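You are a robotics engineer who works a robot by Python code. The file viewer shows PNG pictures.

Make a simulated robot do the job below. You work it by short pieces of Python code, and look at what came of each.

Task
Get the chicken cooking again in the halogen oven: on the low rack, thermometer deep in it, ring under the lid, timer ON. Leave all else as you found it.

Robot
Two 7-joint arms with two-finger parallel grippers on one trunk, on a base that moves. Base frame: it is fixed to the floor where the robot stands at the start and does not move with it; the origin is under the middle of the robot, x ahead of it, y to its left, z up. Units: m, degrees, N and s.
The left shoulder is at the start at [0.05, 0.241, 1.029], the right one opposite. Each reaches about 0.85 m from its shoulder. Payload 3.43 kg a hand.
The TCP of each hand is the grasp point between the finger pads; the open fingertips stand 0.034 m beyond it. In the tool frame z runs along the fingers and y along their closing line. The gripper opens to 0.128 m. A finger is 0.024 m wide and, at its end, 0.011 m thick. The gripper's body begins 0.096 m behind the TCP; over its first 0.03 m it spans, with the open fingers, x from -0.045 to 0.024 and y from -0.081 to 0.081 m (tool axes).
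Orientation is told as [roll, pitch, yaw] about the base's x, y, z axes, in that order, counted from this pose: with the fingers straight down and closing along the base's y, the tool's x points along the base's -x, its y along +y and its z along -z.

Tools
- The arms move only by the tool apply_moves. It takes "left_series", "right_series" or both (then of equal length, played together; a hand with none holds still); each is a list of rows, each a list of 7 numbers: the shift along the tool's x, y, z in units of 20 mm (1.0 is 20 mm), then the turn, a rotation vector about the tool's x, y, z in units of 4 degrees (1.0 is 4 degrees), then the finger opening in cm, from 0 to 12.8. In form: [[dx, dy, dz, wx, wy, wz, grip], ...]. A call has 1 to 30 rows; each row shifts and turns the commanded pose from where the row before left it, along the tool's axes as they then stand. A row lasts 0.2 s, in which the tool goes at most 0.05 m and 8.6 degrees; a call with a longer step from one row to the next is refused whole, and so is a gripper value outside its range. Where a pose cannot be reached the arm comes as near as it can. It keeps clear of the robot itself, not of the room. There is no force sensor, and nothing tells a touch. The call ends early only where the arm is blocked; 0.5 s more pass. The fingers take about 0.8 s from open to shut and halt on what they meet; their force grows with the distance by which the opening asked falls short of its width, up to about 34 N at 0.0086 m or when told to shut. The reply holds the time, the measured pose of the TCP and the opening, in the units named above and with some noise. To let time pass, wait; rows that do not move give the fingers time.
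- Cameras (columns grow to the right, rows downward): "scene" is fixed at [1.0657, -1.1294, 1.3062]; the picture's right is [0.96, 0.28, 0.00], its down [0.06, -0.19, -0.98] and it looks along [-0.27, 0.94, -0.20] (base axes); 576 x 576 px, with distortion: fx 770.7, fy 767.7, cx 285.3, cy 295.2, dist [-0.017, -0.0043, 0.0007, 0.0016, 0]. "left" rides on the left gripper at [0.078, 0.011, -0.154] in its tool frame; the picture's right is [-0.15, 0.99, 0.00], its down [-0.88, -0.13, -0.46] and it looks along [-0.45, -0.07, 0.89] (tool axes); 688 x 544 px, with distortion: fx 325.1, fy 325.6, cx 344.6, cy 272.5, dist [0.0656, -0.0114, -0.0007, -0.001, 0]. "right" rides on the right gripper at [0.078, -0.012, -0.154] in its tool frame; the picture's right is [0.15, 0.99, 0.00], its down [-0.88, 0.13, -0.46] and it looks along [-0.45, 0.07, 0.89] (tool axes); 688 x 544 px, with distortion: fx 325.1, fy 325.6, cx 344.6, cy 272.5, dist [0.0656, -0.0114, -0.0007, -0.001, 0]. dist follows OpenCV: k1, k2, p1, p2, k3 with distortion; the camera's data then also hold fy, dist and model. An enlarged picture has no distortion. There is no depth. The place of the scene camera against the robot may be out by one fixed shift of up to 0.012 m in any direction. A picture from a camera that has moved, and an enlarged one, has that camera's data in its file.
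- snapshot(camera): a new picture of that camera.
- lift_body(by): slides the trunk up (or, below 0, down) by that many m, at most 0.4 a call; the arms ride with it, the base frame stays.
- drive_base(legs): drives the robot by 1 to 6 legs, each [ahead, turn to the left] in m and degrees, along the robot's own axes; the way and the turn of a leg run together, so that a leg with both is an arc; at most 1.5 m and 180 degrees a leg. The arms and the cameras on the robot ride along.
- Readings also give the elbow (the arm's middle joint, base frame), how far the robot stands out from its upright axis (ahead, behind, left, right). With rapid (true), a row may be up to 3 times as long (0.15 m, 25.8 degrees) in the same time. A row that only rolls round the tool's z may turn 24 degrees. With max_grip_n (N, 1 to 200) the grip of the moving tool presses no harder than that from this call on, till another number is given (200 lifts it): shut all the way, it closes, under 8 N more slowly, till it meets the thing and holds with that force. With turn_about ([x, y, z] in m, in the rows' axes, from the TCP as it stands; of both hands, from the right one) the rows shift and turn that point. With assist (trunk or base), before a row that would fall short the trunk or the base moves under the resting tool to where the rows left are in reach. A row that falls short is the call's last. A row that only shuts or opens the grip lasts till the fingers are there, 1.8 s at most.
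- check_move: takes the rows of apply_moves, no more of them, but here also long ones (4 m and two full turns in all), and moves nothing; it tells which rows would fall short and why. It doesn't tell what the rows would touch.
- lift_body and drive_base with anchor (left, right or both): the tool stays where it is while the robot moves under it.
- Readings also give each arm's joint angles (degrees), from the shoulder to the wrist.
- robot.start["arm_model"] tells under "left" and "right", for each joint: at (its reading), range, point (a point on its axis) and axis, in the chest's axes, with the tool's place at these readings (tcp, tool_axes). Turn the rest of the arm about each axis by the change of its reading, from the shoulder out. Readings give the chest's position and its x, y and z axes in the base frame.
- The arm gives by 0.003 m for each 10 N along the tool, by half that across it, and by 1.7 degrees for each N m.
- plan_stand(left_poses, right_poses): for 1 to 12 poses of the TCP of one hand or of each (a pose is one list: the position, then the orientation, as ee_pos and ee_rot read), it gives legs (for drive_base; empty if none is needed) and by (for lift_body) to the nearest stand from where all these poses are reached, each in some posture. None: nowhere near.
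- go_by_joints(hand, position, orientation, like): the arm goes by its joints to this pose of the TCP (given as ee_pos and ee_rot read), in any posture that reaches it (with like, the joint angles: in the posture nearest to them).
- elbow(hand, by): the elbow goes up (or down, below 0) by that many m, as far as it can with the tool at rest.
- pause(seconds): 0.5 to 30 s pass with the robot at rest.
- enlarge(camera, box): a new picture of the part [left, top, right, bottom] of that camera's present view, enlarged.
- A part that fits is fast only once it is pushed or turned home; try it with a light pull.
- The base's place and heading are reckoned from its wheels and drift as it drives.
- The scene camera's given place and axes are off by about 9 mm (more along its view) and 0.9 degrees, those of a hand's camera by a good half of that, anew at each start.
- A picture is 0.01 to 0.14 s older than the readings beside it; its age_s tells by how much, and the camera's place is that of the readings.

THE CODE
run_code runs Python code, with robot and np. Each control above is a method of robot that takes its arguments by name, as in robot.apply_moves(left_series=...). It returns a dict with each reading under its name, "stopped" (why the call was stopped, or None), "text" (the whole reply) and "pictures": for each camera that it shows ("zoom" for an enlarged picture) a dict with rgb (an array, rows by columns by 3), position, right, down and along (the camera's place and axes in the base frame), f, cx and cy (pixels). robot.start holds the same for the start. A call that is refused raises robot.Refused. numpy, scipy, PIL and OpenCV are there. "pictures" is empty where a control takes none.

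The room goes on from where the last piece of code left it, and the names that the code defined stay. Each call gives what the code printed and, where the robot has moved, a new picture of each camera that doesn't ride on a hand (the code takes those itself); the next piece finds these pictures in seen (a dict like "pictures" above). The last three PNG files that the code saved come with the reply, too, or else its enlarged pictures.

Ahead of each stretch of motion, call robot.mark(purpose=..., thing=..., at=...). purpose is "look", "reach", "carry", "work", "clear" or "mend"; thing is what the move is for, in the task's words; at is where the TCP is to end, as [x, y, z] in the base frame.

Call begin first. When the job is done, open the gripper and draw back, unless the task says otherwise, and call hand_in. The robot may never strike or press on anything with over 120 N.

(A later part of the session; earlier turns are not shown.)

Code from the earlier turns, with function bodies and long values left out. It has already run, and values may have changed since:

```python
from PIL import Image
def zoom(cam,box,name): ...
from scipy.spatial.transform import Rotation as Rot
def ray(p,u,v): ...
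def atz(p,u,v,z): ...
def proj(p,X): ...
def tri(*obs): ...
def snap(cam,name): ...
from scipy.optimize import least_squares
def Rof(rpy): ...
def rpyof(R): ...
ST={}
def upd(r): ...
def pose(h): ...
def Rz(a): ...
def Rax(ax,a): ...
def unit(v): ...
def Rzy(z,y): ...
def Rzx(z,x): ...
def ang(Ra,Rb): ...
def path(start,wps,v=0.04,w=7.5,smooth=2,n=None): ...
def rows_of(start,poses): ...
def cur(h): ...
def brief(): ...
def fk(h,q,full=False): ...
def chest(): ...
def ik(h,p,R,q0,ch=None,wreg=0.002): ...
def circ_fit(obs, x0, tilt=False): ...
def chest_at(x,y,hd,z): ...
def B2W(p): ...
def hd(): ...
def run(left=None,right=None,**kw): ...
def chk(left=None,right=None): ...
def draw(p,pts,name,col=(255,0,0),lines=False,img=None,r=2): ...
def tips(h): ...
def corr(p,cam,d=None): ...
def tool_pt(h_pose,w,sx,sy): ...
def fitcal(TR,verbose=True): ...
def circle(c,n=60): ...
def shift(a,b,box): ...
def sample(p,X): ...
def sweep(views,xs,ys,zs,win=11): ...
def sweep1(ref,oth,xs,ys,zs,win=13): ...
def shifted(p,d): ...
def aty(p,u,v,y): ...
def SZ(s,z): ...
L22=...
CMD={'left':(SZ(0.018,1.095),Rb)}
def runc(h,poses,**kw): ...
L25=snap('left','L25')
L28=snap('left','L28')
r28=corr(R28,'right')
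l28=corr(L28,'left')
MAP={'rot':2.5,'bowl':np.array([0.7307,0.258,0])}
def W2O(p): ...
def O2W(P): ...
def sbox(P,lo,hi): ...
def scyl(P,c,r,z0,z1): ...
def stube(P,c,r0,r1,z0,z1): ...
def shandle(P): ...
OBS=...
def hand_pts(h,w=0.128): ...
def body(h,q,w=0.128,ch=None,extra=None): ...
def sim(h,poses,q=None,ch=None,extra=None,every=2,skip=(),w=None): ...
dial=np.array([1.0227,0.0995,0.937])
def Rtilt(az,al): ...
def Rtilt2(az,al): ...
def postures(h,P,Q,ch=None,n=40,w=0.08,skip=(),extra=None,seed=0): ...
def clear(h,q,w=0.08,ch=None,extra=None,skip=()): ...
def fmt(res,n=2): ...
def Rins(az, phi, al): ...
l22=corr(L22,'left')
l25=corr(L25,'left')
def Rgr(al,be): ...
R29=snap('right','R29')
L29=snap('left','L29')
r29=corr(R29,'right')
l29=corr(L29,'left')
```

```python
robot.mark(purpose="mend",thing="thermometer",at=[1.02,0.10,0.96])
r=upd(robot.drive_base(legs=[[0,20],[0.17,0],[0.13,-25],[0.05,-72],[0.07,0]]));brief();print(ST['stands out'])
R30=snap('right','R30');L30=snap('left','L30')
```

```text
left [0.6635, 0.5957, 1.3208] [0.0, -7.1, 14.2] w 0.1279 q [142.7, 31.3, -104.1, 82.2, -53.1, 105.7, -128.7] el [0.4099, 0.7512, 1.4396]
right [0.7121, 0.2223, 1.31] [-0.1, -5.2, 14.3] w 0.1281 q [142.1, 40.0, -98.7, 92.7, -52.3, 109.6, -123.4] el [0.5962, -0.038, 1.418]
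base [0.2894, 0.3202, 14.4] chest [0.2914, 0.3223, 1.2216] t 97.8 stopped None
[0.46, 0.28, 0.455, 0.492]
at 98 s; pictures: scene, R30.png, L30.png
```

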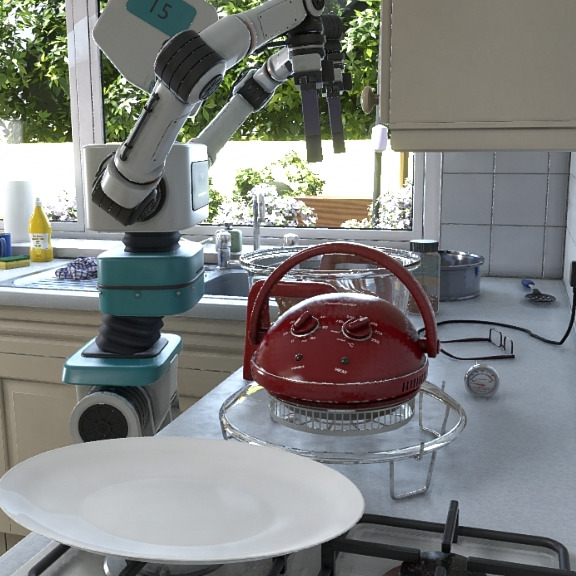

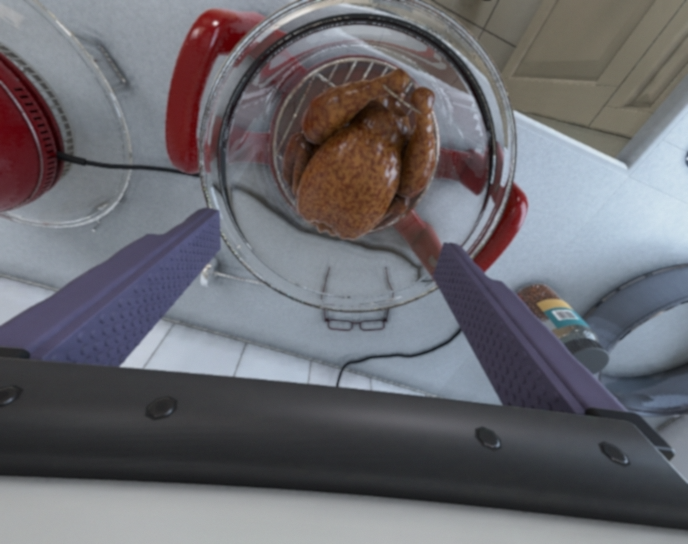

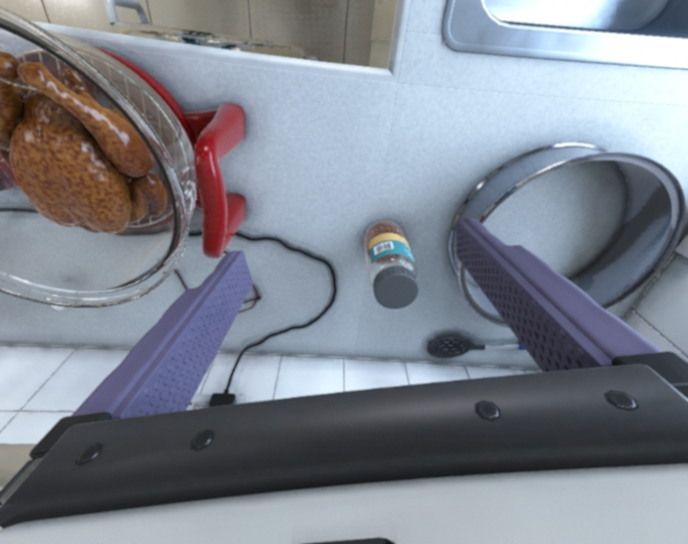

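```python
ZR30=zoom('right',[150,0,560,324],'ZR30')
ZL30=zoom('left',[0,0,300,320],'ZL30')
ZL30r=zoom('left',[430,130,688,334],'ZL30r')
ZR30r=zoom('right',[500,250,688,420],'ZR30r')
ZR30t=zoom('right',[180,240,280,319],'ZR30t')
for n,p in(('a',ZR30),('b',ZL30),('c',ZR30t)): Image.fromarray(p['rgb']).save(n+'.png')
```

```text
at 98 s; pictures: a.png, b.png, c.png
```

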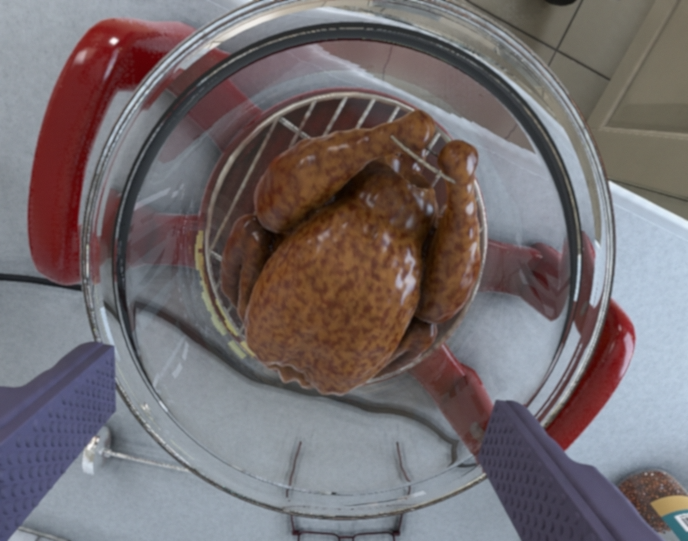

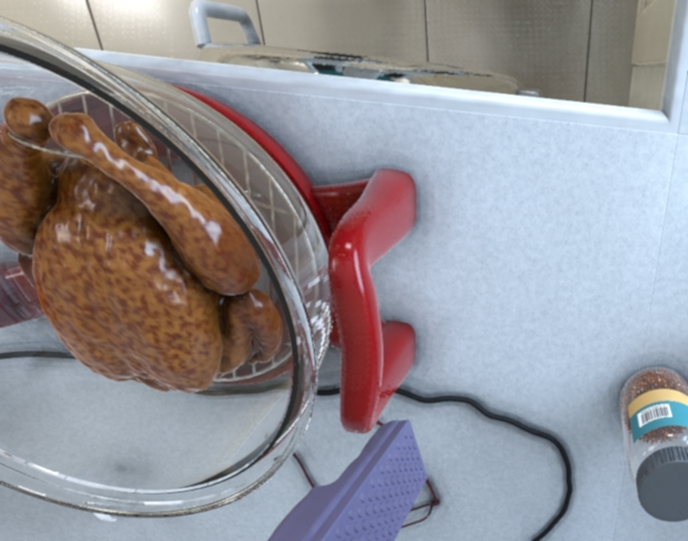

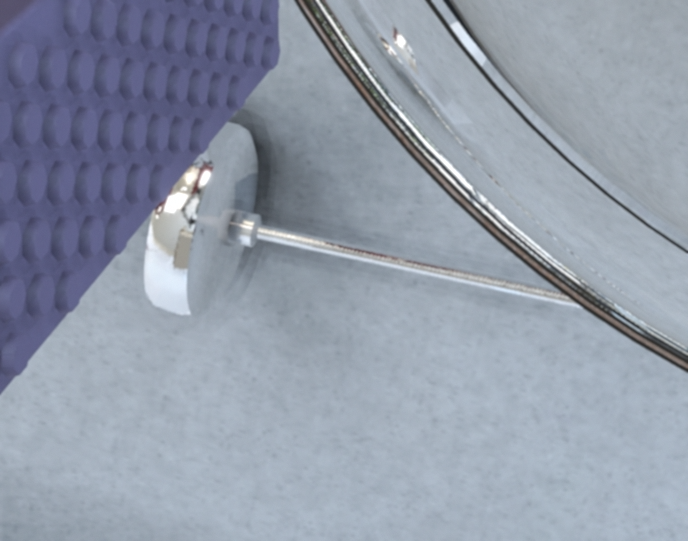

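```python
zr,zl=corr(ZR30,'right'),corr(ZL30,'left');r30=corr(R30,'right');l30=corr(L30,'left')
B4,e=circ_fit([(zr,80,240),(zr,100,150),(zr,160,62),(zr,230,13),(zr,520,35),(zr,590,135),(zr,616,240),(zr,600,340),(zr,555,420),(zr,460,495),(zr,350,520),(zr,230,492),(zr,140,425),(zr,90,325),(zl,10,17),(zl,120,82),(zl,220,165),(zl,290,270),(zl,318,380),(zl,290,460),(zl,220,508),(zl,100,512),(zl,10,487)],[.75,.25,1.1,.17]);print('bowl',B4,e)
print('edge',atz(r30,520,112,.91),atz(r30,622,163,.91),atz(l30,100,30,.91),atz(l30,388,69,.91),'corner',tri((r30,628,167),(l30,392,74)))
la,_=tri((zr,418,130),(zl,27,117));lb,_=tri((zr,458,160),(zl,72,131));print('legs',la,lb,'neck',tri((zr,297,378),(zl,140,380)))
zt=corr(ZR30t,'right');print('stem',atz(zt,232,226,.9355),atz(zt,260,231,.934),atz(zt,575,301,.917))
print('cupb', [ (lambda o,d:o+d*(1.30-o[2])/d[2])(*ray(l30,u,v)) for u,v in((2,446),(35,444))])
print('lid glass',circ_fit([(r30,60,25),(r30,100,75),(r30,131,150),(r30,115,205),(r30,60,227),(r30,10,216)],[.85,-.19,.97,.157]),atz(r30,131,150,.9715))
```

```text
bowl [0.7323 0.2518 1.0988 0.1671] 0.0022354629545674053
edge [0.5855 0.4537 0.91  ] [0.5856 0.6458 0.91  ] [0.5871 0.2707 0.91  ] [0.5841 0.6523 0.91  ] corner (array([0.5881, 0.6588, 0.9108]), array([0.0012, 0.0012]))
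legs [0.6213 0.251  1.0544] [0.6257 0.2802 1.0613] neck (array([0.8108, 0.2452, 1.0353]), array([0.0017, 0.0017]))
stem [1.0206 0.0975 0.9355] [1.0204 0.1045 0.934 ] [1.0217 0.1895 0.917 ]
cupb [array([0.8737, 0.3286, 1.3   ]), array([0.8703, 0.3542, 1.3   ])]
lid glass (array([0.6293, 0.1937, 1.4491, 0.    ]), np.float64(5.180481698727897e-09)) [ 0.8372 -0.0349  0.9715]
at 98 s; pictures: none, as the robot has not moved
```

```python
MAP['rot']=2.0;MAP['bowl']=np.array([0.7323,0.2518,0])
dial=np.array([1.0206,0.0905,0.9365]);dp=unit([0.015,1,-0.2])
def Rgr(be): return Rax(dp,-be)@Rtilt2(89.2,0)
Rt=Rgr(11);gt=dial-0.022*Rt[:,2];pre=gt-0.06*Rt[:,2]
pr=path(cur('right'),[(np.array([0.76,0.04,1.21]),Rax([0,1,0],-20)@Rof([0,0,-40]),9),(np.array([0.90,0.01,1.075]),Rgr(30),7),(np.array([0.985,0.06,1.02]),Rgr(20),6.8),(pre,Rt,6.8)],w=8.3)
q=sim('right',pr+[(gt,Rt,6.8)],every=1);chk(right=pr+[(gt,Rt,6.8)])
```

```text
0 [0.715 0.209 1.303] [ 143   43 -100   95  -53  109 -121] e0.000 el [ 0.59 -0.05  1.41] knob/hand 0.079 door/hand 0.089
1 [0.722 0.184 1.289] [ 144   48 -101  100  -56  107 -115] e0.000 el [ 0.58 -0.08  1.4 ] knob/hand 0.066 door/hand 0.095
2 [0.729 0.158 1.275] [ 145   54 -103  104  -59  106 -110] e0.000 el [ 0.57 -0.1   1.38] knob/hand 0.065 door/hand 0.088
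3 [0.736 0.132 1.261] [ 145   59 -105  108  -63  105 -104] e0.000 el [ 0.56 -0.12  1.36] knob/hand 0.063 door/hand 0.079
4 [0.743 0.107 1.246] [ 146   64 -106  111  -67  105  -99] e0.000 el [ 0.55 -0.14  1.34] knob/hand 0.052 door/hand 0.071
5 [0.749 0.081 1.232] [ 146   69 -107  113  -72  105  -95] e0.000 el [ 0.54 -0.16  1.32] knob/hand 0.035 door/hand 0.063
6 [0.757 0.057 1.217] [ 146   74 -109  115  -76  104  -90] e0.000 el [ 0.53 -0.17  1.3 ] knob/hand 0.022 door/hand 0.055
7 [0.772 0.041 1.199] [ 145   78 -110  116  -81  102  -86] e0.000 el [ 0.52 -0.18  1.29] knob/hand 0.017 door/hand 0.042
8 [0.794 0.033 1.177] [ 142   79 -113  116  -85   97  -81] e0.000 el [ 0.52 -0.18  1.28] knob/hand 0.021 door/hand 0.030
9 [0.818 0.028 1.154] [ 139   80 -115  114  -90   91  -75] e0.000 el [ 0.52 -0.18  1.27] pelmet/hand 0.025 door/hand 0.029
10 [0.842 0.022 1.131] [ 136   80 -117  112  -93   85  -69] e0.000 el [ 0.53 -0.18  1.27] pelmet/hand 0.024 grips/finger 0.025
11 [0.866 0.017 1.107] [ 132   80 -119  110  -96   79  -62] e0.000 el [ 0.53 -0.18  1.26] grips/finger 0.020 pelmet/hand 0.030
12 [0.891 0.015 1.085] [ 129   78 -121  106  -98   73  -56] e0.000 el [ 0.54 -0.17  1.27] grips/finger 0.021 door/wrist 0.048
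13 [0.918 0.022 1.064] [ 124   72 -122  100  -97   68  -53] e0.000 el [ 0.57 -0.16  1.28] grips/finger 0.026 pelmet/wrist 0.026
14 [0.946 0.037 1.045] [ 119   64 -122   91  -93   65  -53] e0.000 el [ 0.6  -0.13  1.28] pelmet/wrist -0.001 door/wrist 0.031
15 [0.973 0.055 1.029] [ 113   56 -120   79  -87   65  -57] e0.000 el [ 0.63 -0.09  1.29] pelmet/wrist -0.002 door/wrist 0.038
16 [0.996 0.077 1.018] [ 107   46 -118   64  -80   69  -62] e0.000 el [ 0.67 -0.05  1.28] pelmet/wrist 0.001 door/wrist 0.041
17 [1.005 0.09  1.017] [ 104   39 -116   53  -76   74  -66] e0.000 el [ 0.68 -0.02  1.28] pelmet/wrist -0.001 door/wrist 0.039
18 [1.016 0.09  0.958] [  97   37 -116   48  -75   68  -68] e0.000 el [ 0.69 -0.    1.24] counter/finger 0.004 pelmet/fore 0.047
19 rows: every row is in reach
at 98 s; pictures: scene
```

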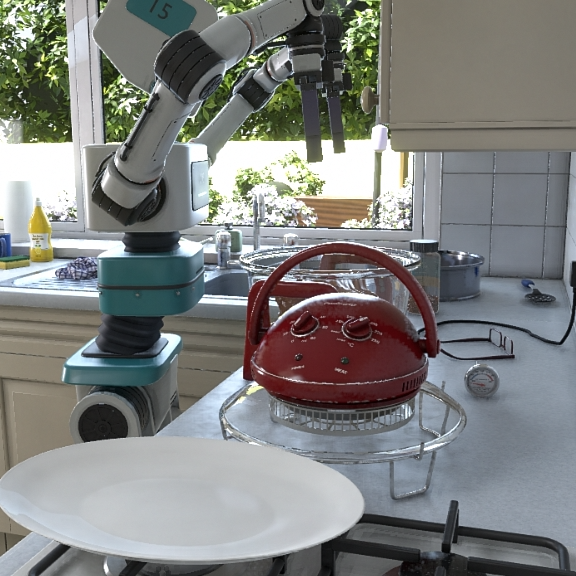

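```python
def hand_clear(h,P,Q,w,extra=None,skip=()):
    pts=np.vstack([hand_pts(h,w),[[0,0,-0.236,0.052],[0,0,-0.2,0.045]]]+([extra] if extra is not None else []))
    Pw=O2W(P+pts[:,:3]@Q.T)
    return np.array([(f(Pw)-pts[:,3]).min() for k,f in OBS.items() if k not in skip])
def optpath(h,start,mids,end,extra=None,margin=0.04,skip=('counter',),n=26,wrot=0.05):
    def mk(x):
        return [(m[0]+x[6*i:6*i+3],Rot.from_rotvec(x[6*i+3:6*i+6]).as_matrix()@m[1],m[2]) for i,m in enumerate(mids)]+[end]
    def f(x):
        ps=path(start,mk(x),n=n,w=8)
        c=np.array([hand_clear(h,P,Q,max(g/100,.02),extra,skip) for P,Q,g in ps])
        return np.r_[np.maximum(margin-c,0).ravel(),np.tile([.12,.12,.12,wrot,wrot,wrot],len(mids))*x]
    s=least_squares(f,np.zeros(6*len(mids)),diff_step=None,x_scale=np.tile([.01,.01,.01,.1,.1,.1],len(mids)),max_nfev=25)
    print('moved',s.x.reshape(-1,6).round(3));return mk(s.x)
pre=gt-0.04*Rt[:,2]
mids=[(np.array([0.74,0.03,1.20]),Rax([0,1,0],-22)@Rof([0,0,-40]),9),(np.array([0.90,-0.0,1.06]),Rgr(35),7),(np.array([0.985,0.05,1.0]),Rgr(25),6.8)]
wps=optpath('right',cur('right'),mids,(pre,Rt,6.8))
pr=path(cur('right'),wps,w=8)
q=sim('right',pr+[(gt,Rt,6.8)],every=1);chk(right=pr+[(gt,Rt,6.8)])
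```

```text
moved [[-0.004 -0.039 -0.001  0.025 -0.015 -0.002]
 [ 0.021  0.002  0.053  0.158 -0.019 -0.079]
 [ 0.058 -0.015 -0.038  0.117  0.017  0.014]]
0 [0.714 0.206 1.302] [ 143   43  -99   96  -53  109 -121] e0.000 el [ 0.59 -0.06  1.41] knob/hand 0.079 door/hand 0.091
1 [0.717 0.175 1.287] [ 144   50 -101  102  -56  107 -115] e0.000 el [ 0.58 -0.09  1.39] knob/hand 0.069 door/hand 0.101
2 [0.72  0.143 1.272] [ 145   57 -102  107  -60  107 -110] e0.000 el [ 0.56 -0.12  1.37] knob/hand 0.072 door/hand 0.099
3 [0.724 0.111 1.256] [ 147   64 -104  111  -64  107 -106] e0.000 el [ 0.55 -0.14  1.35] knob/hand 0.071 door/hand 0.094
4 [0.727 0.08  1.241] [ 148   71 -105  115  -68  107 -102] e0.000 el [ 0.53 -0.16  1.32] knob/hand 0.061 door/hand 0.091
5 [0.73  0.048 1.226] [ 148   78 -105  118  -73  108  -98] e0.000 el [ 0.52 -0.18  1.29] knob/hand 0.051 door/hand 0.088
6 [0.735 0.017 1.211] [ 148   85 -106  120  -78  109  -96] e0.000 el [ 0.5  -0.19  1.26] knob/hand 0.057 door/hand 0.085
7 [ 0.747 -0.002  1.196] [ 147   89 -107  120  -83  107  -93] e0.000 el [ 0.49 -0.19  1.24] knob/hand 0.065 door/hand 0.080
8 [ 0.769 -0.007  1.183] [ 145   90 -108  119  -87  102  -88] e0.000 el [ 0.49 -0.2   1.23] knob/hand 0.065 dome/finger 0.067
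9 [ 0.796 -0.005  1.171] [ 143   89 -111  117  -89   96  -83] e0.000 el [ 0.49 -0.19  1.23] knob/hand 0.056 dome/finger 0.060
10 [ 0.823 -0.004  1.158] [ 140   88 -113  114  -92   89  -77] e0.000 el [ 0.5  -0.19  1.24] pelmet/hand 0.048 door/hand 0.050
11 [ 0.851 -0.002  1.146] [ 138   87 -115  111  -93   82  -70] e0.000 el [ 0.5  -0.19  1.24] pelmet/hand 0.039 grips/finger 0.046
12 [ 0.878 -0.001  1.133] [ 135   85 -117  108  -95   76  -63] e0.000 el [ 0.51 -0.19  1.25] grips/finger 0.039 pelmet/hand 0.040
13 [0.905 0.001 1.12 ] [ 132   82 -119  105  -97   69  -57] e0.000 el [ 0.52 -0.18  1.25] grips/finger 0.046 pelmet/hand 0.049
14 [0.931 0.005 1.099] [ 128   78 -121  100  -96   63  -53] e0.000 el [ 0.54 -0.17  1.26] dome/hand 0.040 pelmet/cam 0.051
15 [0.955 0.011 1.071] [ 123   73 -122   93  -93   58  -55] e0.000 el [ 0.56 -0.16  1.27] dome/hand 0.036 pelmet/wrist 0.039
16 [0.979 0.018 1.041] [ 116   67 -122   85  -89   54  -58] e0.000 el [ 0.59 -0.14  1.27] grips/hand 0.034 pelmet/wrist 0.037
17 [1.003 0.025 1.011] [ 110   61 -121   76  -84   52  -64] e0.000 el [ 0.62 -0.11  1.27] grips/hand 0.042 dome/hand 0.047
18 [1.025 0.033 0.984] [ 103   54 -119   65  -78   52  -70] e0.000 el [ 0.65 -0.08  1.26] counter/finger 0.022 glass/hand 0.049
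19 [1.03  0.05  0.976] [ 101   47 -119   57  -75   56  -72] e0.000 el [ 0.67 -0.06  1.26] counter/finger 0.016 pelmet/wrist 0.057
20 [1.018 0.076 0.988] [ 103   41 -119   54  -74   65  -69] e0.000 el [ 0.68 -0.03  1.27] pelmet/fore 0.029 counter/finger 0.032
21 [1.009 0.09  0.997] [ 104   38 -120   52  -73   71  -67] e0.000 el [ 0.68 -0.01  1.27] pelmet/fore 0.017 counter/finger 0.043
22 [1.016 0.09  0.958] [  98   36 -119   48  -72   67  -69] e0.000 el [0.69 0.   1.25] counter/finger 0.004 pelmet/fore 0.045
23 rows: every row is in reach
at 98 s; pictures: scene
```

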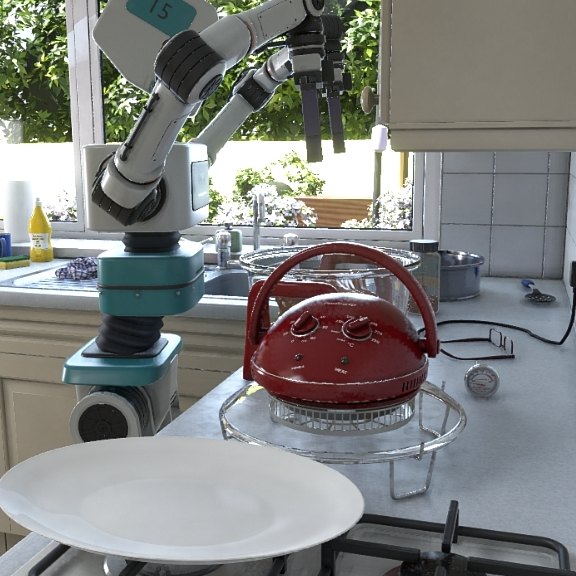

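```python
pre=gt+np.array([-0.003,-0.032,0.02])
wps2=[wps[0],wps[1],(np.array([1.003,0.027,1.008]),wps[2][1],6.8),(pre,Rt,6.8)]
pr=path(cur('right'),wps2,w=8)
q=sim('right',pr+[(gt,Rt,6.8)],every=3)
if chk(right=pr):
    robot.mark(purpose="reach",thing="thermometer",at=[float(x) for x in gt])
    run(right=pr)
    R31=snap('right','R31');ZS31=zoom('scene',[380,220,576,420],'ZS31')
```

```text
0 [0.714 0.207 1.303] [ 143   43  -99   96  -53  109 -121] e0.000 el [ 0.59 -0.05  1.41] knob/hand 0.079 door/hand 0.090
3 [0.723 0.114 1.258] [ 147   64 -104  111  -63  107 -106] e0.000 el [ 0.55 -0.14  1.35] knob/hand 0.071 door/hand 0.095
6 [0.733 0.022 1.213] [ 148   84 -106  120  -77  109  -96] e0.000 el [ 0.51 -0.19  1.26] knob/hand 0.055 door/hand 0.086
9 [ 0.789 -0.006  1.174] [ 144   90 -110  117  -89   97  -84] e0.000 el [ 0.49 -0.2   1.23] knob/hand 0.058 dome/finger 0.061
12 [ 0.868 -0.001  1.138] [ 136   86 -117  109  -95   78  -66] e0.000 el [ 0.51 -0.19  1.25] pelmet/hand 0.039 grips/finger 0.039
15 [0.944 0.009 1.084] [ 125   75 -121   96  -94   61  -54] e0.000 el [ 0.56 -0.16  1.27] dome/hand 0.036 pelmet/wrist 0.043
18 [1.003 0.035 1.003] [ 108   54 -120   68  -78   59  -68] e0.000 el [ 0.64 -0.09  1.27] pelmet/wrist 0.037 counter/finger 0.043
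21 [1.016 0.09  0.958] [  98   36 -119   48  -72   67  -69] e0.000 el [0.69 0.   1.25] counter/finger 0.004 pelmet/fore 0.045
21 rows: every row is in reach
left [0.6639, 0.5956, 1.3208] [0.0, -7.1, 14.2] w 0.1279 q [142.7, 31.4, -104.1, 82.3, -53.1, 105.6, -128.6] el [0.4103, 0.7512, 1.4396]
right [1.0126, 0.0577, 0.9763] [10.6, -0.1, -89.2] w 0.0679 q [101.2, 40.0, -120.9, 48.9, -71.1, 68.3, -71.6] el [0.6838, -0.0184, 1.2619]
base [0.2896, 0.3203, 14.4] chest [0.2925, 0.3235, 1.2238] t 102.6 stopped None
at 103 s; pictures: scene, R31.png, ZS31.png
```

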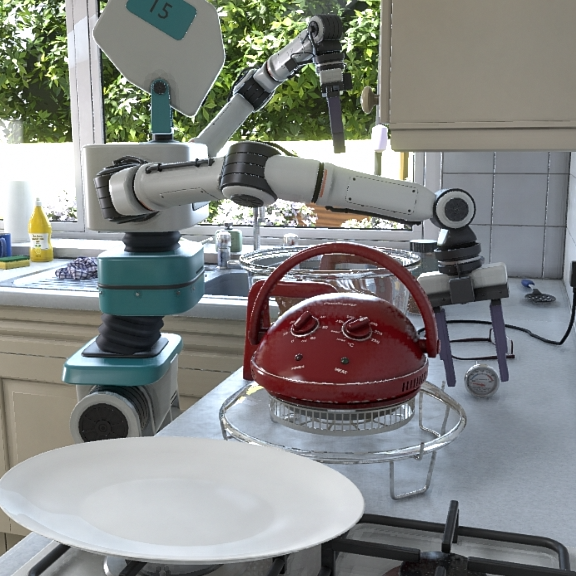

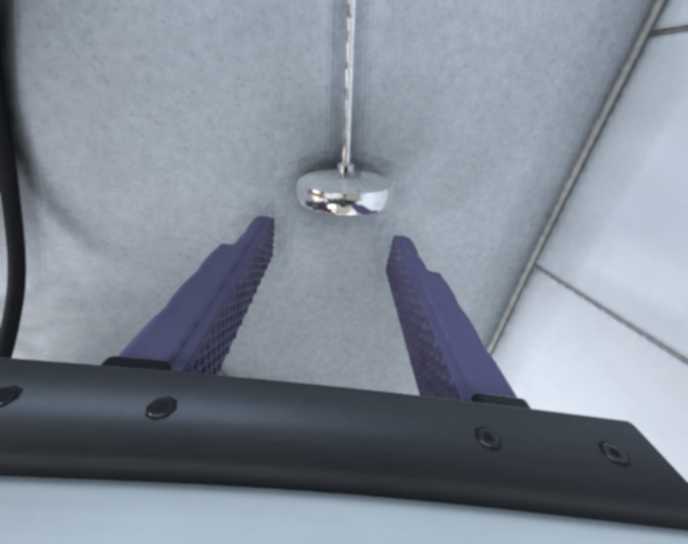

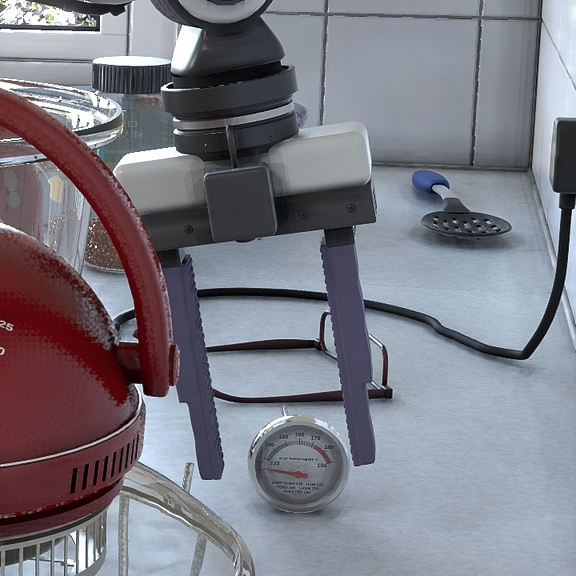

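```python
ZR31=zoom('right',[270,110,420,229],'a')
z31=corr(ZR31,'right');r31=corr(R31,'right')
print('collar end',tri((r31,346,164),(corr(ZR30t,'right'),260,231)),'base',tri((r31,346,173),(corr(ZR30t,'right'),232,226)))
for z in(0.93,0.9365): print('dial',atz(r31,297,190,z),atz(r31,390,194,z),'probe',atz(r31,346,164,z-0.003),atz(r31,352,2,z-0.019))
```

```text
collar end (array([1.0186, 0.1045, 0.9364]), array([0.0004, 0.0004])) base (array([1.0193, 0.0986, 0.9371]), array([0.0009, 0.0009]))
dial [0.9938 0.0851 0.93  ] [1.0507 0.0895 0.93  ] probe [1.0208 0.1027 0.927 ] [1.0144 0.1767 0.911 ]
dial [0.9932 0.0867 0.9365] [1.0481 0.0909 0.9365] probe [1.0193 0.1037 0.9335] [1.0132 0.1754 0.9175]
at 103 s; pictures: a.png
```

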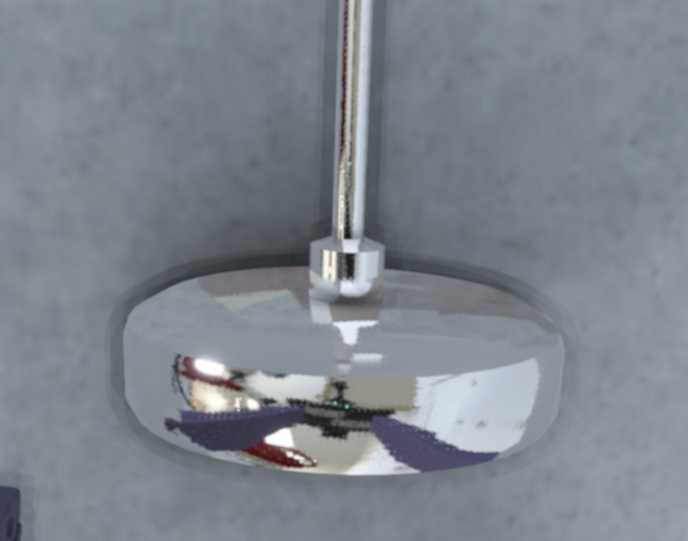

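```python
dial=np.array([1.0200,0.091,0.938]);az=94.5;dp=unit([np.cos(np.radians(az)),np.sin(np.radians(az)),-0.21])
Rt=Rax(dp,-10)@Rtilt2(az,0);gt=dial-0.0225*Rt[:,2]
pr=path(cur('right'),[(gt+[0,-0.008,0.008],Rt,6.8),(gt,Rt,6.8)],v=0.012,smooth=1)
run(right=pr)
R32=snap('right','R32')
p,R=pose('right')
run(right=[(p,R,0)])
R33=snap('right','R33');ZS33=zoom('scene',[430,330,530,430],'a')
```

```text
left [0.6641, 0.5969, 1.3202] [0.0, -7.1, 14.2] w 0.1279 q [142.7, 31.4, -104.1, 82.3, -53.1, 105.6, -128.6] el [0.4103, 0.7512, 1.4396]
right [1.0159, 0.0897, 0.9608] [10.1, -0.3, -83.1] w 0.0679 q [98.3, 36.1, -119.4, 46.4, -70.6, 67.7, -75.7] el [0.692, 0.0025, 1.249]
base [0.2897, 0.3203, 14.4] chest [0.2927, 0.3238, 1.2238] t 103.8 stopped None
left [0.6641, 0.5969, 1.3202] [0.0, -7.1, 14.2] w 0.1279 q [142.7, 31.4, -104.1, 82.3, -53.1, 105.6, -128.6] el [0.4103, 0.7512, 1.4396]
right [1.0159, 0.0897, 0.9608] [10.2, -0.3, -83.1] w 0.0522 q [98.3, 36.1, -119.5, 46.5, -70.6, 67.7, -75.7] el [0.692, 0.0025, 1.249]
base [0.2897, 0.3203, 14.4] chest [0.2927, 0.3238, 1.2238] t 105.1 stopped None
at 105 s; pictures: scene, R32.png, R33.png, a.png
```

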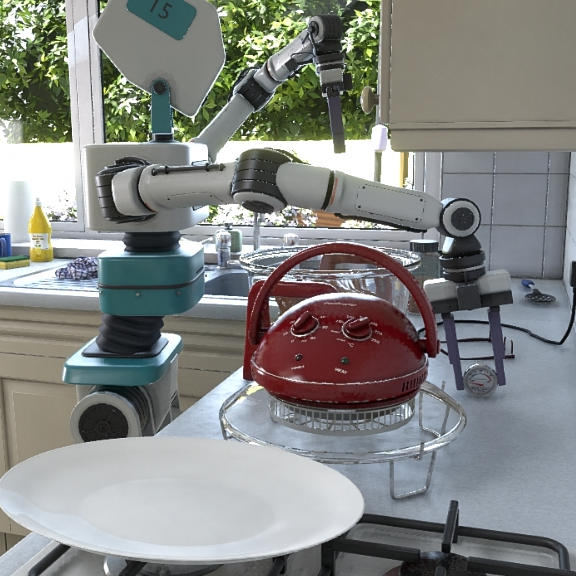

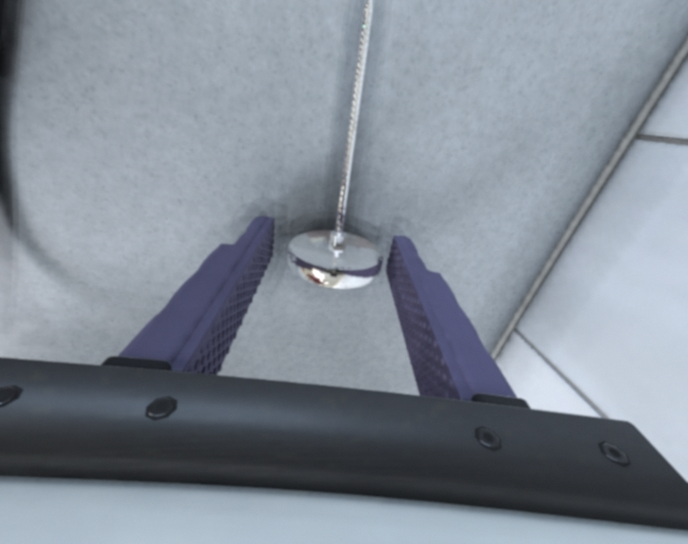

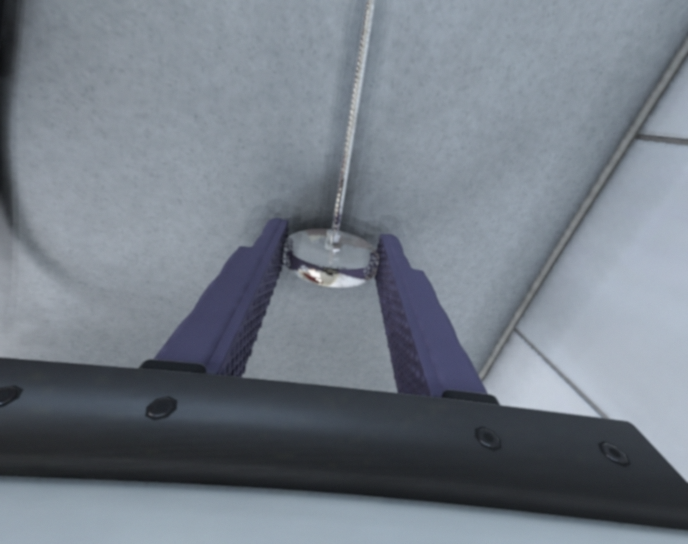

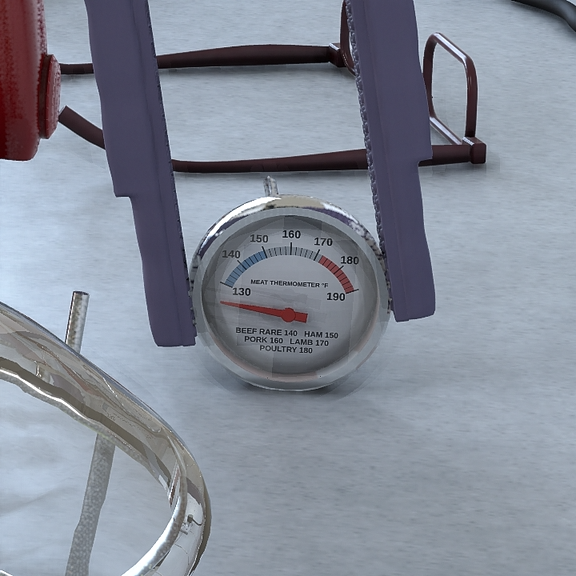

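```python
dT=np.array([np.cos(np.radians(12)),0,np.sin(np.radians(12))]);cT=np.array([0,0,0.0225])
load=np.array([[*cT,0.028]]+[[*(cT+dT*s),0.003] for s in np.linspace(0.03,0.125,6)])
def Rins(az,phi): return Rtilt2(az,phi-78)
ent=np.array([0.770,0.236,1.053])
def inspose(az,phi,depth):
    Ri=Rins(az,phi);return ent+Ri@dT*(depth-0.125)-Ri@cT,Ri
for az in(165,175):
    for phi in(38,42,46,50):
        print(az,phi,[ (lambda c:(list(k for k in OBS)[c.argmin()],round(c.min(),3)))(hand_clear('right',*inspose(az,phi,d),0.055,load)) for d in(-0.015,0,0.04,0.08)])
az,phi=170,43
P0,Ri=inspose(az,phi,-0.015)
st=cur('right')
mids=[(st[0]+[-0.005,-0.045,0.025],Rgr(18),0),(np.array([0.965,0.01,1.07]),wps[1][1],0),(np.array([0.87,0.0,1.17]),Rax([0,1,0],-35)@Rof([0,0,-60]),0),(np.array([0.82,0.12,1.2]),Rax([0,1,0],-38)@Rof([0,0,-25]),0)]
st2=(st[0],st[1],5.5);mids=[(a,b,5.5) for a,b,_ in mids]
wps3=optpath('right',mids[0],mids[1:],(P0,Ri,5.5),extra=load,margin=0.035)
pr=path(st,[(a,b,0) for a,b,_ in [mids[0]]+wps3],w=7,v=0.035)
q=sim('right',pr+[(*inspose(az,phi,d),0) for d in(0,0.03,0.06,0.08)],every=2,extra=load,w=0.055);chk(right=pr+[(*inspose(az,phi,d),0) for d in(0,0.03,0.06,0.08)])
```

```text
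165 38 [('bowl', np.float64(0.034)), ('bowl', np.float64(0.025)), ('bowl', np.float64(0.022)), ('bowl', np.float64(0.044))]
165 42 [('pelmet', np.float64(0.025)), ('bowl', np.float64(0.018)), ('bowl', np.float64(0.016)), ('bowl', np.float64(0.041))]
165 46 [('pelmet', np.float64(0.014)), ('bowl', np.float64(0.01)), ('bowl', np.float64(0.011)), ('bowl', np.float64(0.039))]
165 50 [('pelmet', np.float64(0.002)), ('bowl', np.float64(0.003)), ('bowl', np.float64(0.007)), ('bowl', np.float64(0.037))]
175 38 [('bowl', np.float64(0.034)), ('bowl', np.float64(0.026)), ('bowl', np.float64(0.023)), ('bowl', np.float64(0.044))]
175 42 [('bowl', np.float64(0.026)), ('bowl', np.float64(0.018)), ('bowl', np.float64(0.017)), ('bowl', np.float64(0.042))]
175 46 [('bowl', np.float64(0.019)), ('bowl', np.float64(0.01)), ('bowl', np.float64(0.012)), ('bowl', np.float64(0.04))]
175 50 [('pelmet', np.float64(0.011)), ('bowl', np.float64(0.003)), ('bowl', np.float64(0.008)), ('bowl', np.float64(0.038))]
moved [[ 0.024  0.012 -0.016  0.054 -0.016 -0.02 ]
 [-0.039 -0.032  0.049  0.048 -0.052 -0.03 ]
 [-0.075 -0.017  0.041  0.033 -0.042  0.026]]
0 [1.014 0.075 0.969] [ 101   41 -120   53  -73   65  -73] e0.000 el [ 0.68 -0.02  1.26] counter/load 0.009 pelmet/fore 0.043
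2 [1.004 0.037 1.008] [ 110   56 -122   72  -82   56  -62] e0.000 el [ 0.64 -0.09  1.28] pelmet/wrist 0.034 grips/hand 0.047
4 [0.987 0.023 1.052] [ 117   69 -122   88  -94   50  -53] e0.000 el [ 0.59 -0.14  1.27] grips/hand 0.034 pelmet/wrist 0.036
6 [0.946 0.007 1.099] [ 125   78 -119   99  -99   60  -57] e0.000 el [ 0.55 -0.17  1.26] dome/hand 0.033 pelmet/wrist 0.051
8 [ 0.9   -0.009  1.148] [ 133   84 -115  107 -100   73  -67] e0.000 el [ 0.52 -0.18  1.25] pelmet/hand 0.035 bowl/load 0.046
10 [ 0.853 -0.024  1.196] [ 139   89 -109  112  -98   86  -77] e0.000 el [ 0.5  -0.19  1.24] bowl/load 0.036 door/hand 0.042
12 [ 0.815 -0.007  1.224] [ 143   89 -105  119  -96   94  -83] e0.000 el [ 0.5  -0.19  1.24] knob/hand 0.038 bowl/load 0.039
14 [0.784 0.042 1.231] [ 145   85 -103  127  -93   96  -85] e0.000 el [ 0.51 -0.19  1.26] bowl/load 0.035 knob/hand 0.036
16 [0.756 0.091 1.238] [ 146   78 -102  132  -89   97  -87] e0.000 el [ 0.52 -0.18  1.29] bowl/load 0.044 knob/hand 0.078
18 [0.777 0.139 1.221] [ 141   67 -105  130  -91   93  -87] e0.000 el [ 0.56 -0.14  1.33] bowl/load 0.063 knob/hand 0.083
20 [0.819 0.186 1.194] [ 134   53 -108  121  -95   89  -88] e0.000 el [ 0.6  -0.09  1.36] door/hand 0.047 bowl/load 0.047
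22 [0.851 0.222 1.174] [ 129   43 -110  111  -97   87  -91] e0.000 el [ 0.63 -0.04  1.37] bowl/load 0.025 pelmet/hand 0.026
24 [0.821 0.227 1.141] [ 127   44 -111  120  -99   86  -83] e0.000 el [ 0.64 -0.04  1.36] bowl/load 0.012 pelmet/hand 0.069
26 [0.788 0.233 1.104] [ 125   43 -112  127 -102   86  -73] e0.000 el [ 0.64 -0.04  1.36] bowl/load 0.041 counter/load 0.081
27 rows: every row is in reach
at 105 s; pictures: scene
```

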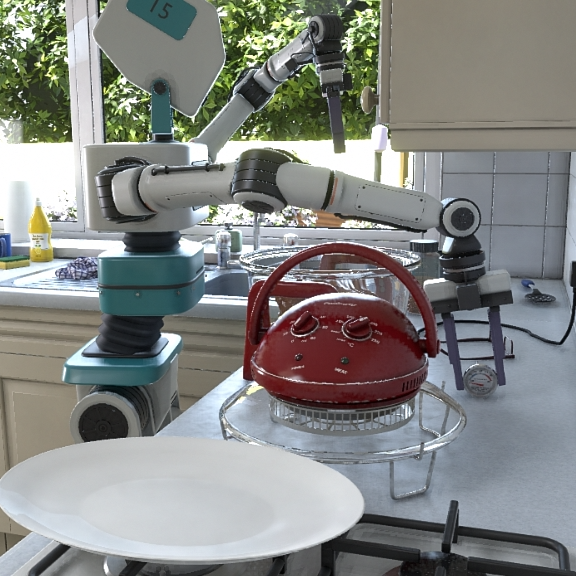

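```python
az,phi=170,41
P0,Ri=inspose(az,phi,-0.018)
first=[(st[0]+[0,-0.002,0.007],st[1],0)]
pr=first+path(first[0],[(a,b,0) for a,b,_ in [mids[0]]+wps3[:-1]]+[(P0,Ri,0)],w=7,v=0.035)
q=sim('right',pr,every=5,extra=load,w=0.055)
if chk(right=pr):
    robot.mark(purpose="carry",thing="thermometer",at=[float(x) for x in P0])
    run(right=pr)
    R34=snap('right','R34');L34=snap('left','L34');ZS34=zoom('scene',[260,120,440,320],'ZS34')
```

```text
0 [1.016 0.088 0.968] [  99   37 -120   47  -71   68  -76] e0.000 el [ 0.69 -0.    1.26] counter/load 0.006 pelmet/fore 0.037
5 [0.985 0.022 1.054] [ 117   69 -122   89  -94   51  -52] e0.000 el [ 0.58 -0.14  1.27] grips/hand 0.035 pelmet/wrist 0.037
10 [ 0.876 -0.017  1.173] [ 136   87 -112  110  -99   80  -72] e0.000 el [ 0.51 -0.19  1.24] bowl/load 0.034 pelmet/hand 0.037
15 [0.784 0.042 1.231] [ 145   85 -103  127  -93   96  -85] e0.000 el [ 0.51 -0.19  1.26] bowl/load 0.035 knob/hand 0.036
20 [0.797 0.162 1.21 ] [ 138   60 -106  126  -94   91  -86] e0.000 el [ 0.58 -0.12  1.35] bowl/load 0.064 door/hand 0.066
23 [0.849 0.222 1.179] [ 129   43 -110  113  -98   87  -90] e0.000 el [ 0.63 -0.04  1.37] bowl/load 0.030 pelmet/hand 0.031
24 rows: every row is in reach
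left [0.664, 0.5967, 1.3203] [0.0, -7.1, 14.2] w 0.1279 q [142.7, 31.3, -104.1, 82.2, -53.1, 105.7, -128.7] el [0.4116, 0.7546, 1.4365]
right [0.8508, 0.2222, 1.1794] [0.1, -36.8, -10.0] w 0.0522 q [130.5, 42.6, -110.7, 112.1, -97.0, 86.3, -90.2] el [0.6308, -0.0408, 1.3698]
base [0.2897, 0.3203, 14.4] chest [0.2917, 0.3233, 1.2229] t 110.4 stopped None
at 110 s; pictures: scene, R34.png, L34.png, ZS34.png
```

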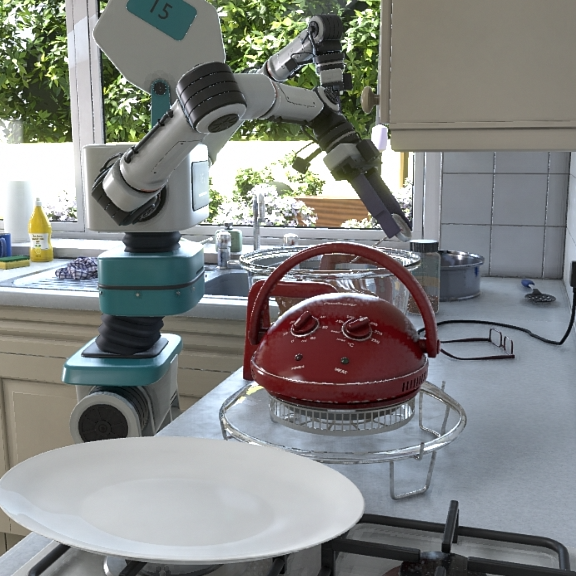

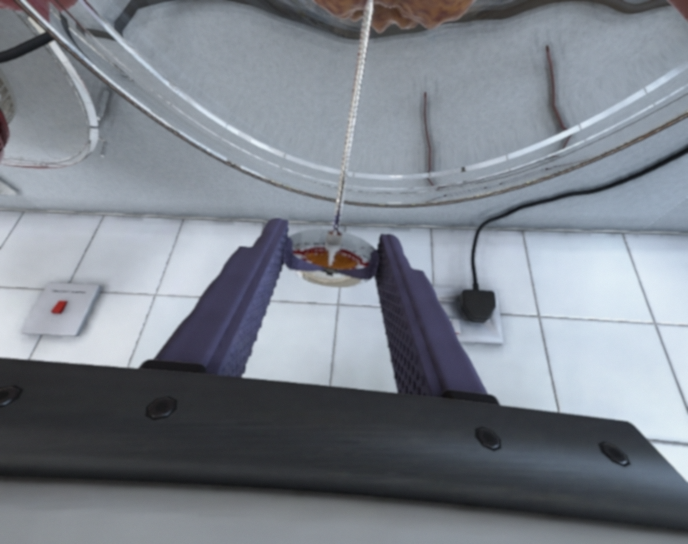

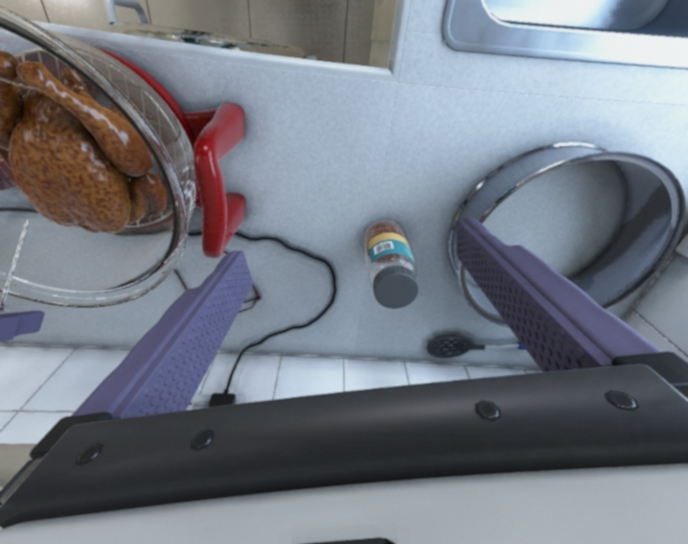

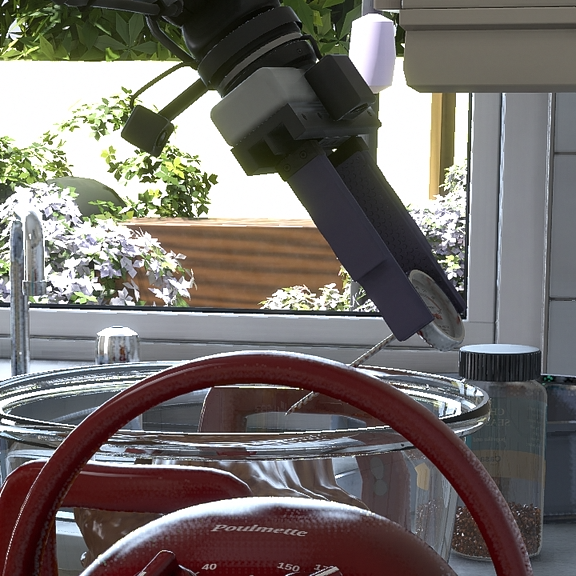

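```python
ZL34=zoom('left',[0,200,120,345],'ZL34')
ZS34b=zoom('scene',[335,200,425,290],'ZS34b')
p,R=pose('right')
pts=[p+R@(cT+dT*s) for s in (0,0.014,0.125)]
draw(corr(ZL34,'left'),pts+tips('right'),'a',r=4);draw(corr(ZS34b,'scene'),pts+tips('right'),'b',r=4)
print(proj(corr(R34,'right'),[p+R@(cT+dT*s) for s in (0,0.014,0.05,0.1,0.125)]))
print(pts)
```

```text
[[331.4218 253.0712]
 [334.7682 228.9072]
 [344.0003 161.6774]
 [358.8322  52.1832]
 [367.4346 -11.9065]]
[array([0.8641, 0.2199, 1.1614]), array([0.855 , 0.2215, 1.1508]), array([0.783 , 0.2342, 1.0673])]
at 110 s; pictures: ZS34b.png, a.png, b.png
```

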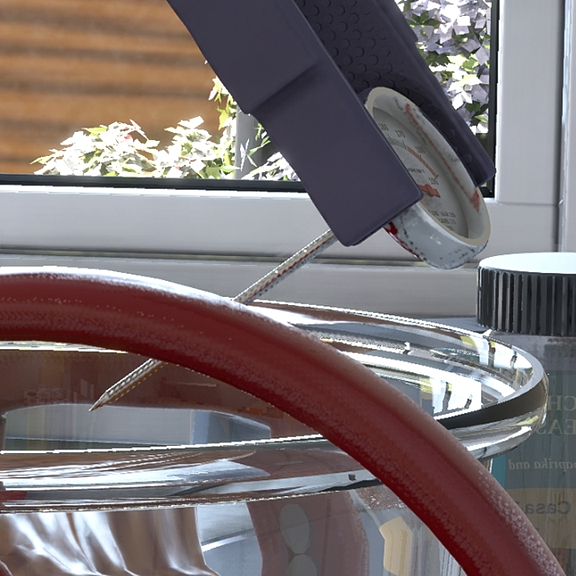

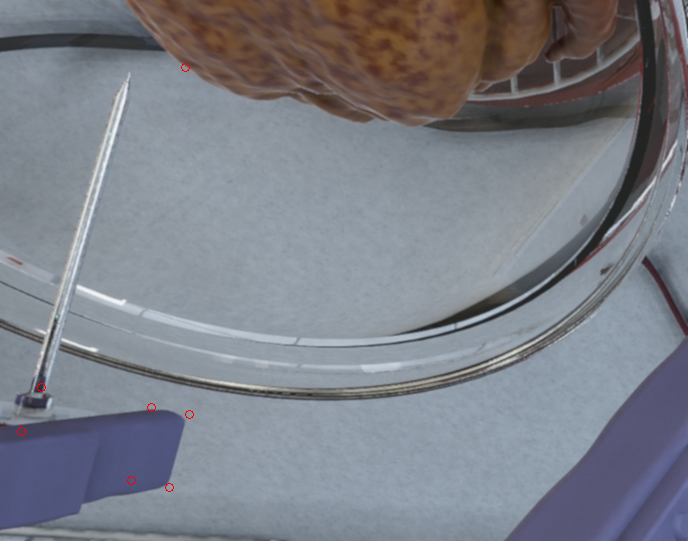

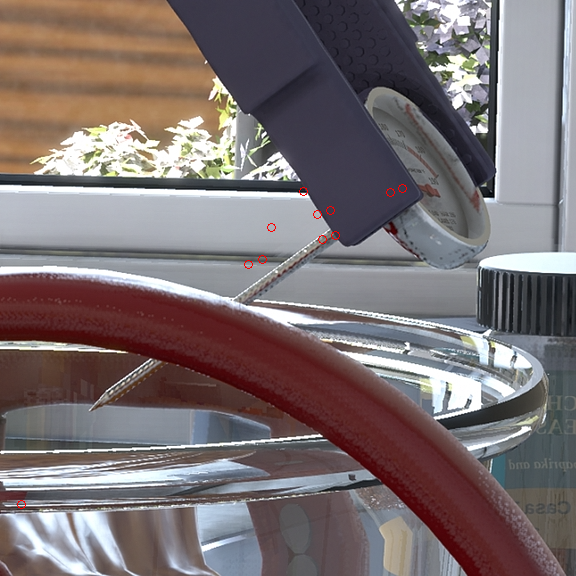

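```python
zs=corr(ZS34b,'scene');zl=corr(ZL34,'left')
tp=np.array(tips('right'));uv=proj(zs,tp);print(uv.round(0))
# near finger's outer tip corners are seen at (343,247) and (422,200); far finger's at (494,172)
du=np.mean([np.array([343,247])-uv[5],np.array([422,200])-uv[1]],0);print(du)
tip,e=tri((zl,129,73),(zs,90-du[0],410-du[1]));print(tip,e,R.T@(tip-p))
mid,e=tri((zl,38,394),(zs,378-du[0],196-du[1]));print(mid,e)
# line of the probe = meeting of the two viewing planes
def plane(pic,a,b):
    o,d1=ray(pic,*a);_,d2=ray(pic,*b);return unit(np.cross(d1,d2))
n1=plane(zs,(90-du[0],410-du[1]),(335-du[0],233-du[1]));n2=plane(corr(R34,'right'),(370,2),(337,228));n3=plane(zl,(129,73),(38,394))
for a_,b_ in((n1,n2),(n1,n3),(n2,n3)):
    d=unit(np.cross(a_,b_));d*=-np.sign(d[2]);print(d,R.T@d,np.degrees(np.arccos(-d[2])))
```

```text
[[331. 211.]
 [318. 215.]
 [390. 192.]
 [402. 188.]
 [262. 260.]
 [249. 264.]
 [323. 240.]
 [335. 236.]]
[ 99.1914 -16.1508]
[0.7739 0.2353 1.0896] [0.0004 0.0004] [ 0.1163 -0.0005  0.0252]
[0.8559 0.2229 1.1544] [0.0011 0.0011]
[-0.7862  0.1386 -0.6022] [ 1.     -0.0001  0.004 ] 52.96956304528431
[-0.7864  0.1365 -0.6024] [ 1.     -0.0022  0.0042] 52.95650148995887
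[-0.7878  0.1387 -0.6001] [ 1.     -0.0002  0.0013] 53.12541253906868
at 110 s; pictures: none, as the robot has not moved
```

```python
dT=np.array([1.,0,0.004]);cT=np.array([-0.002,0,0.025]);LT=0.118
load=np.array([[*cT,0.028]]+[[*(cT+dT*s),0.003] for s in np.linspace(0.03,LT,6)])
ent=np.array([0.772,0.236,1.053])
def inspose(az,phi,depth):
    Ri=Rtilt2(az,phi-90);return ent+Ri@dT*(depth-LT)-Ri@cT,Ri
az,phi=170,46
pr=path(cur('right'),[(*inspose(az,phi,-0.012),0)],n=3)+[(*inspose(az,phi,d),0) for d in(-0.005,0.002,0.009,0.016,0.022,0.025)]
q=sim('right',pr+[(*inspose(az,phi,d),0) for d in(0.05,0.08)],every=1,extra=load,w=0.055)
if chk(right=pr+[(*inspose(az,phi,d),0) for d in(0.05,0.08)]):
    robot.mark(purpose="work",thing="thermometer",at=[float(x) for x in inspose(az,phi,0.08)[0]])
    CMD['right']=pose('right')
    runc('right',pr)
    R35=snap('right','R35');ZL35=zoom('left',[0,100,200,330],'ZL35')
```

```text
0 [0.849 0.222 1.173] [ 130   43 -112  115 -100   86  -87] e0.000 el [ 0.63 -0.04  1.37] bowl/load 0.024 pelmet/hand 0.037
1 [0.847 0.223 1.167] [ 130   43 -113  118 -104   86  -84] e0.000 el [ 0.63 -0.04  1.37] bowl/load 0.018 pelmet/hand 0.046
2 [0.845 0.223 1.16 ] [ 129   43 -114  120 -107   86  -81] e0.000 el [ 0.63 -0.04  1.37] bowl/load 0.013 pelmet/hand 0.056
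3 [0.84  0.224 1.155] [ 129   43 -114  121 -108   86  -80] e0.000 el [ 0.63 -0.04  1.37] bowl/load 0.009 pelmet/hand 0.063
4 [0.835 0.225 1.151] [ 129   42 -114  123 -108   86  -78] e0.000 el [ 0.63 -0.04  1.37] bowl/load 0.006 pelmet/hand 0.069
5 [0.83  0.226 1.146] [ 129   42 -114  124 -108   86  -77] e0.000 el [ 0.63 -0.04  1.37] bowl/load 0.005 pelmet/hand 0.076
6 [0.825 0.227 1.141] [ 128   42 -114  125 -109   87  -76] e0.000 el [ 0.64 -0.04  1.37] bowl/load 0.005 pelmet/hand 0.083
7 [0.821 0.227 1.137] [ 128   42 -114  126 -109   87  -74] e0.000 el [ 0.64 -0.04  1.37] bowl/load 0.006 pelmet/hand 0.089
8 [0.819 0.228 1.134] [ 128   42 -114  126 -109   87  -74] e0.000 el [ 0.64 -0.04  1.37] bowl/load 0.007 pelmet/hand 0.092
9 [0.801 0.231 1.117] [ 127   41 -115  130 -111   88  -69] e0.000 el [ 0.64 -0.03  1.36] bowl/load 0.021 grips/finger 0.091
10 [0.78  0.235 1.096] [ 125   39 -116  134 -112   89  -62] e0.000 el [ 0.65 -0.02  1.36] bowl/cam 0.027 counter/load 0.084
11 rows: every row is in reach
right [0.8193 0.2296 1.137 ] [0.2, -43.8, -10.3] w 0.052 dev [0.1917 1.9065 2.535 ] 0.3
at 112 s; pictures: scene, R35.png, ZL35.png
```

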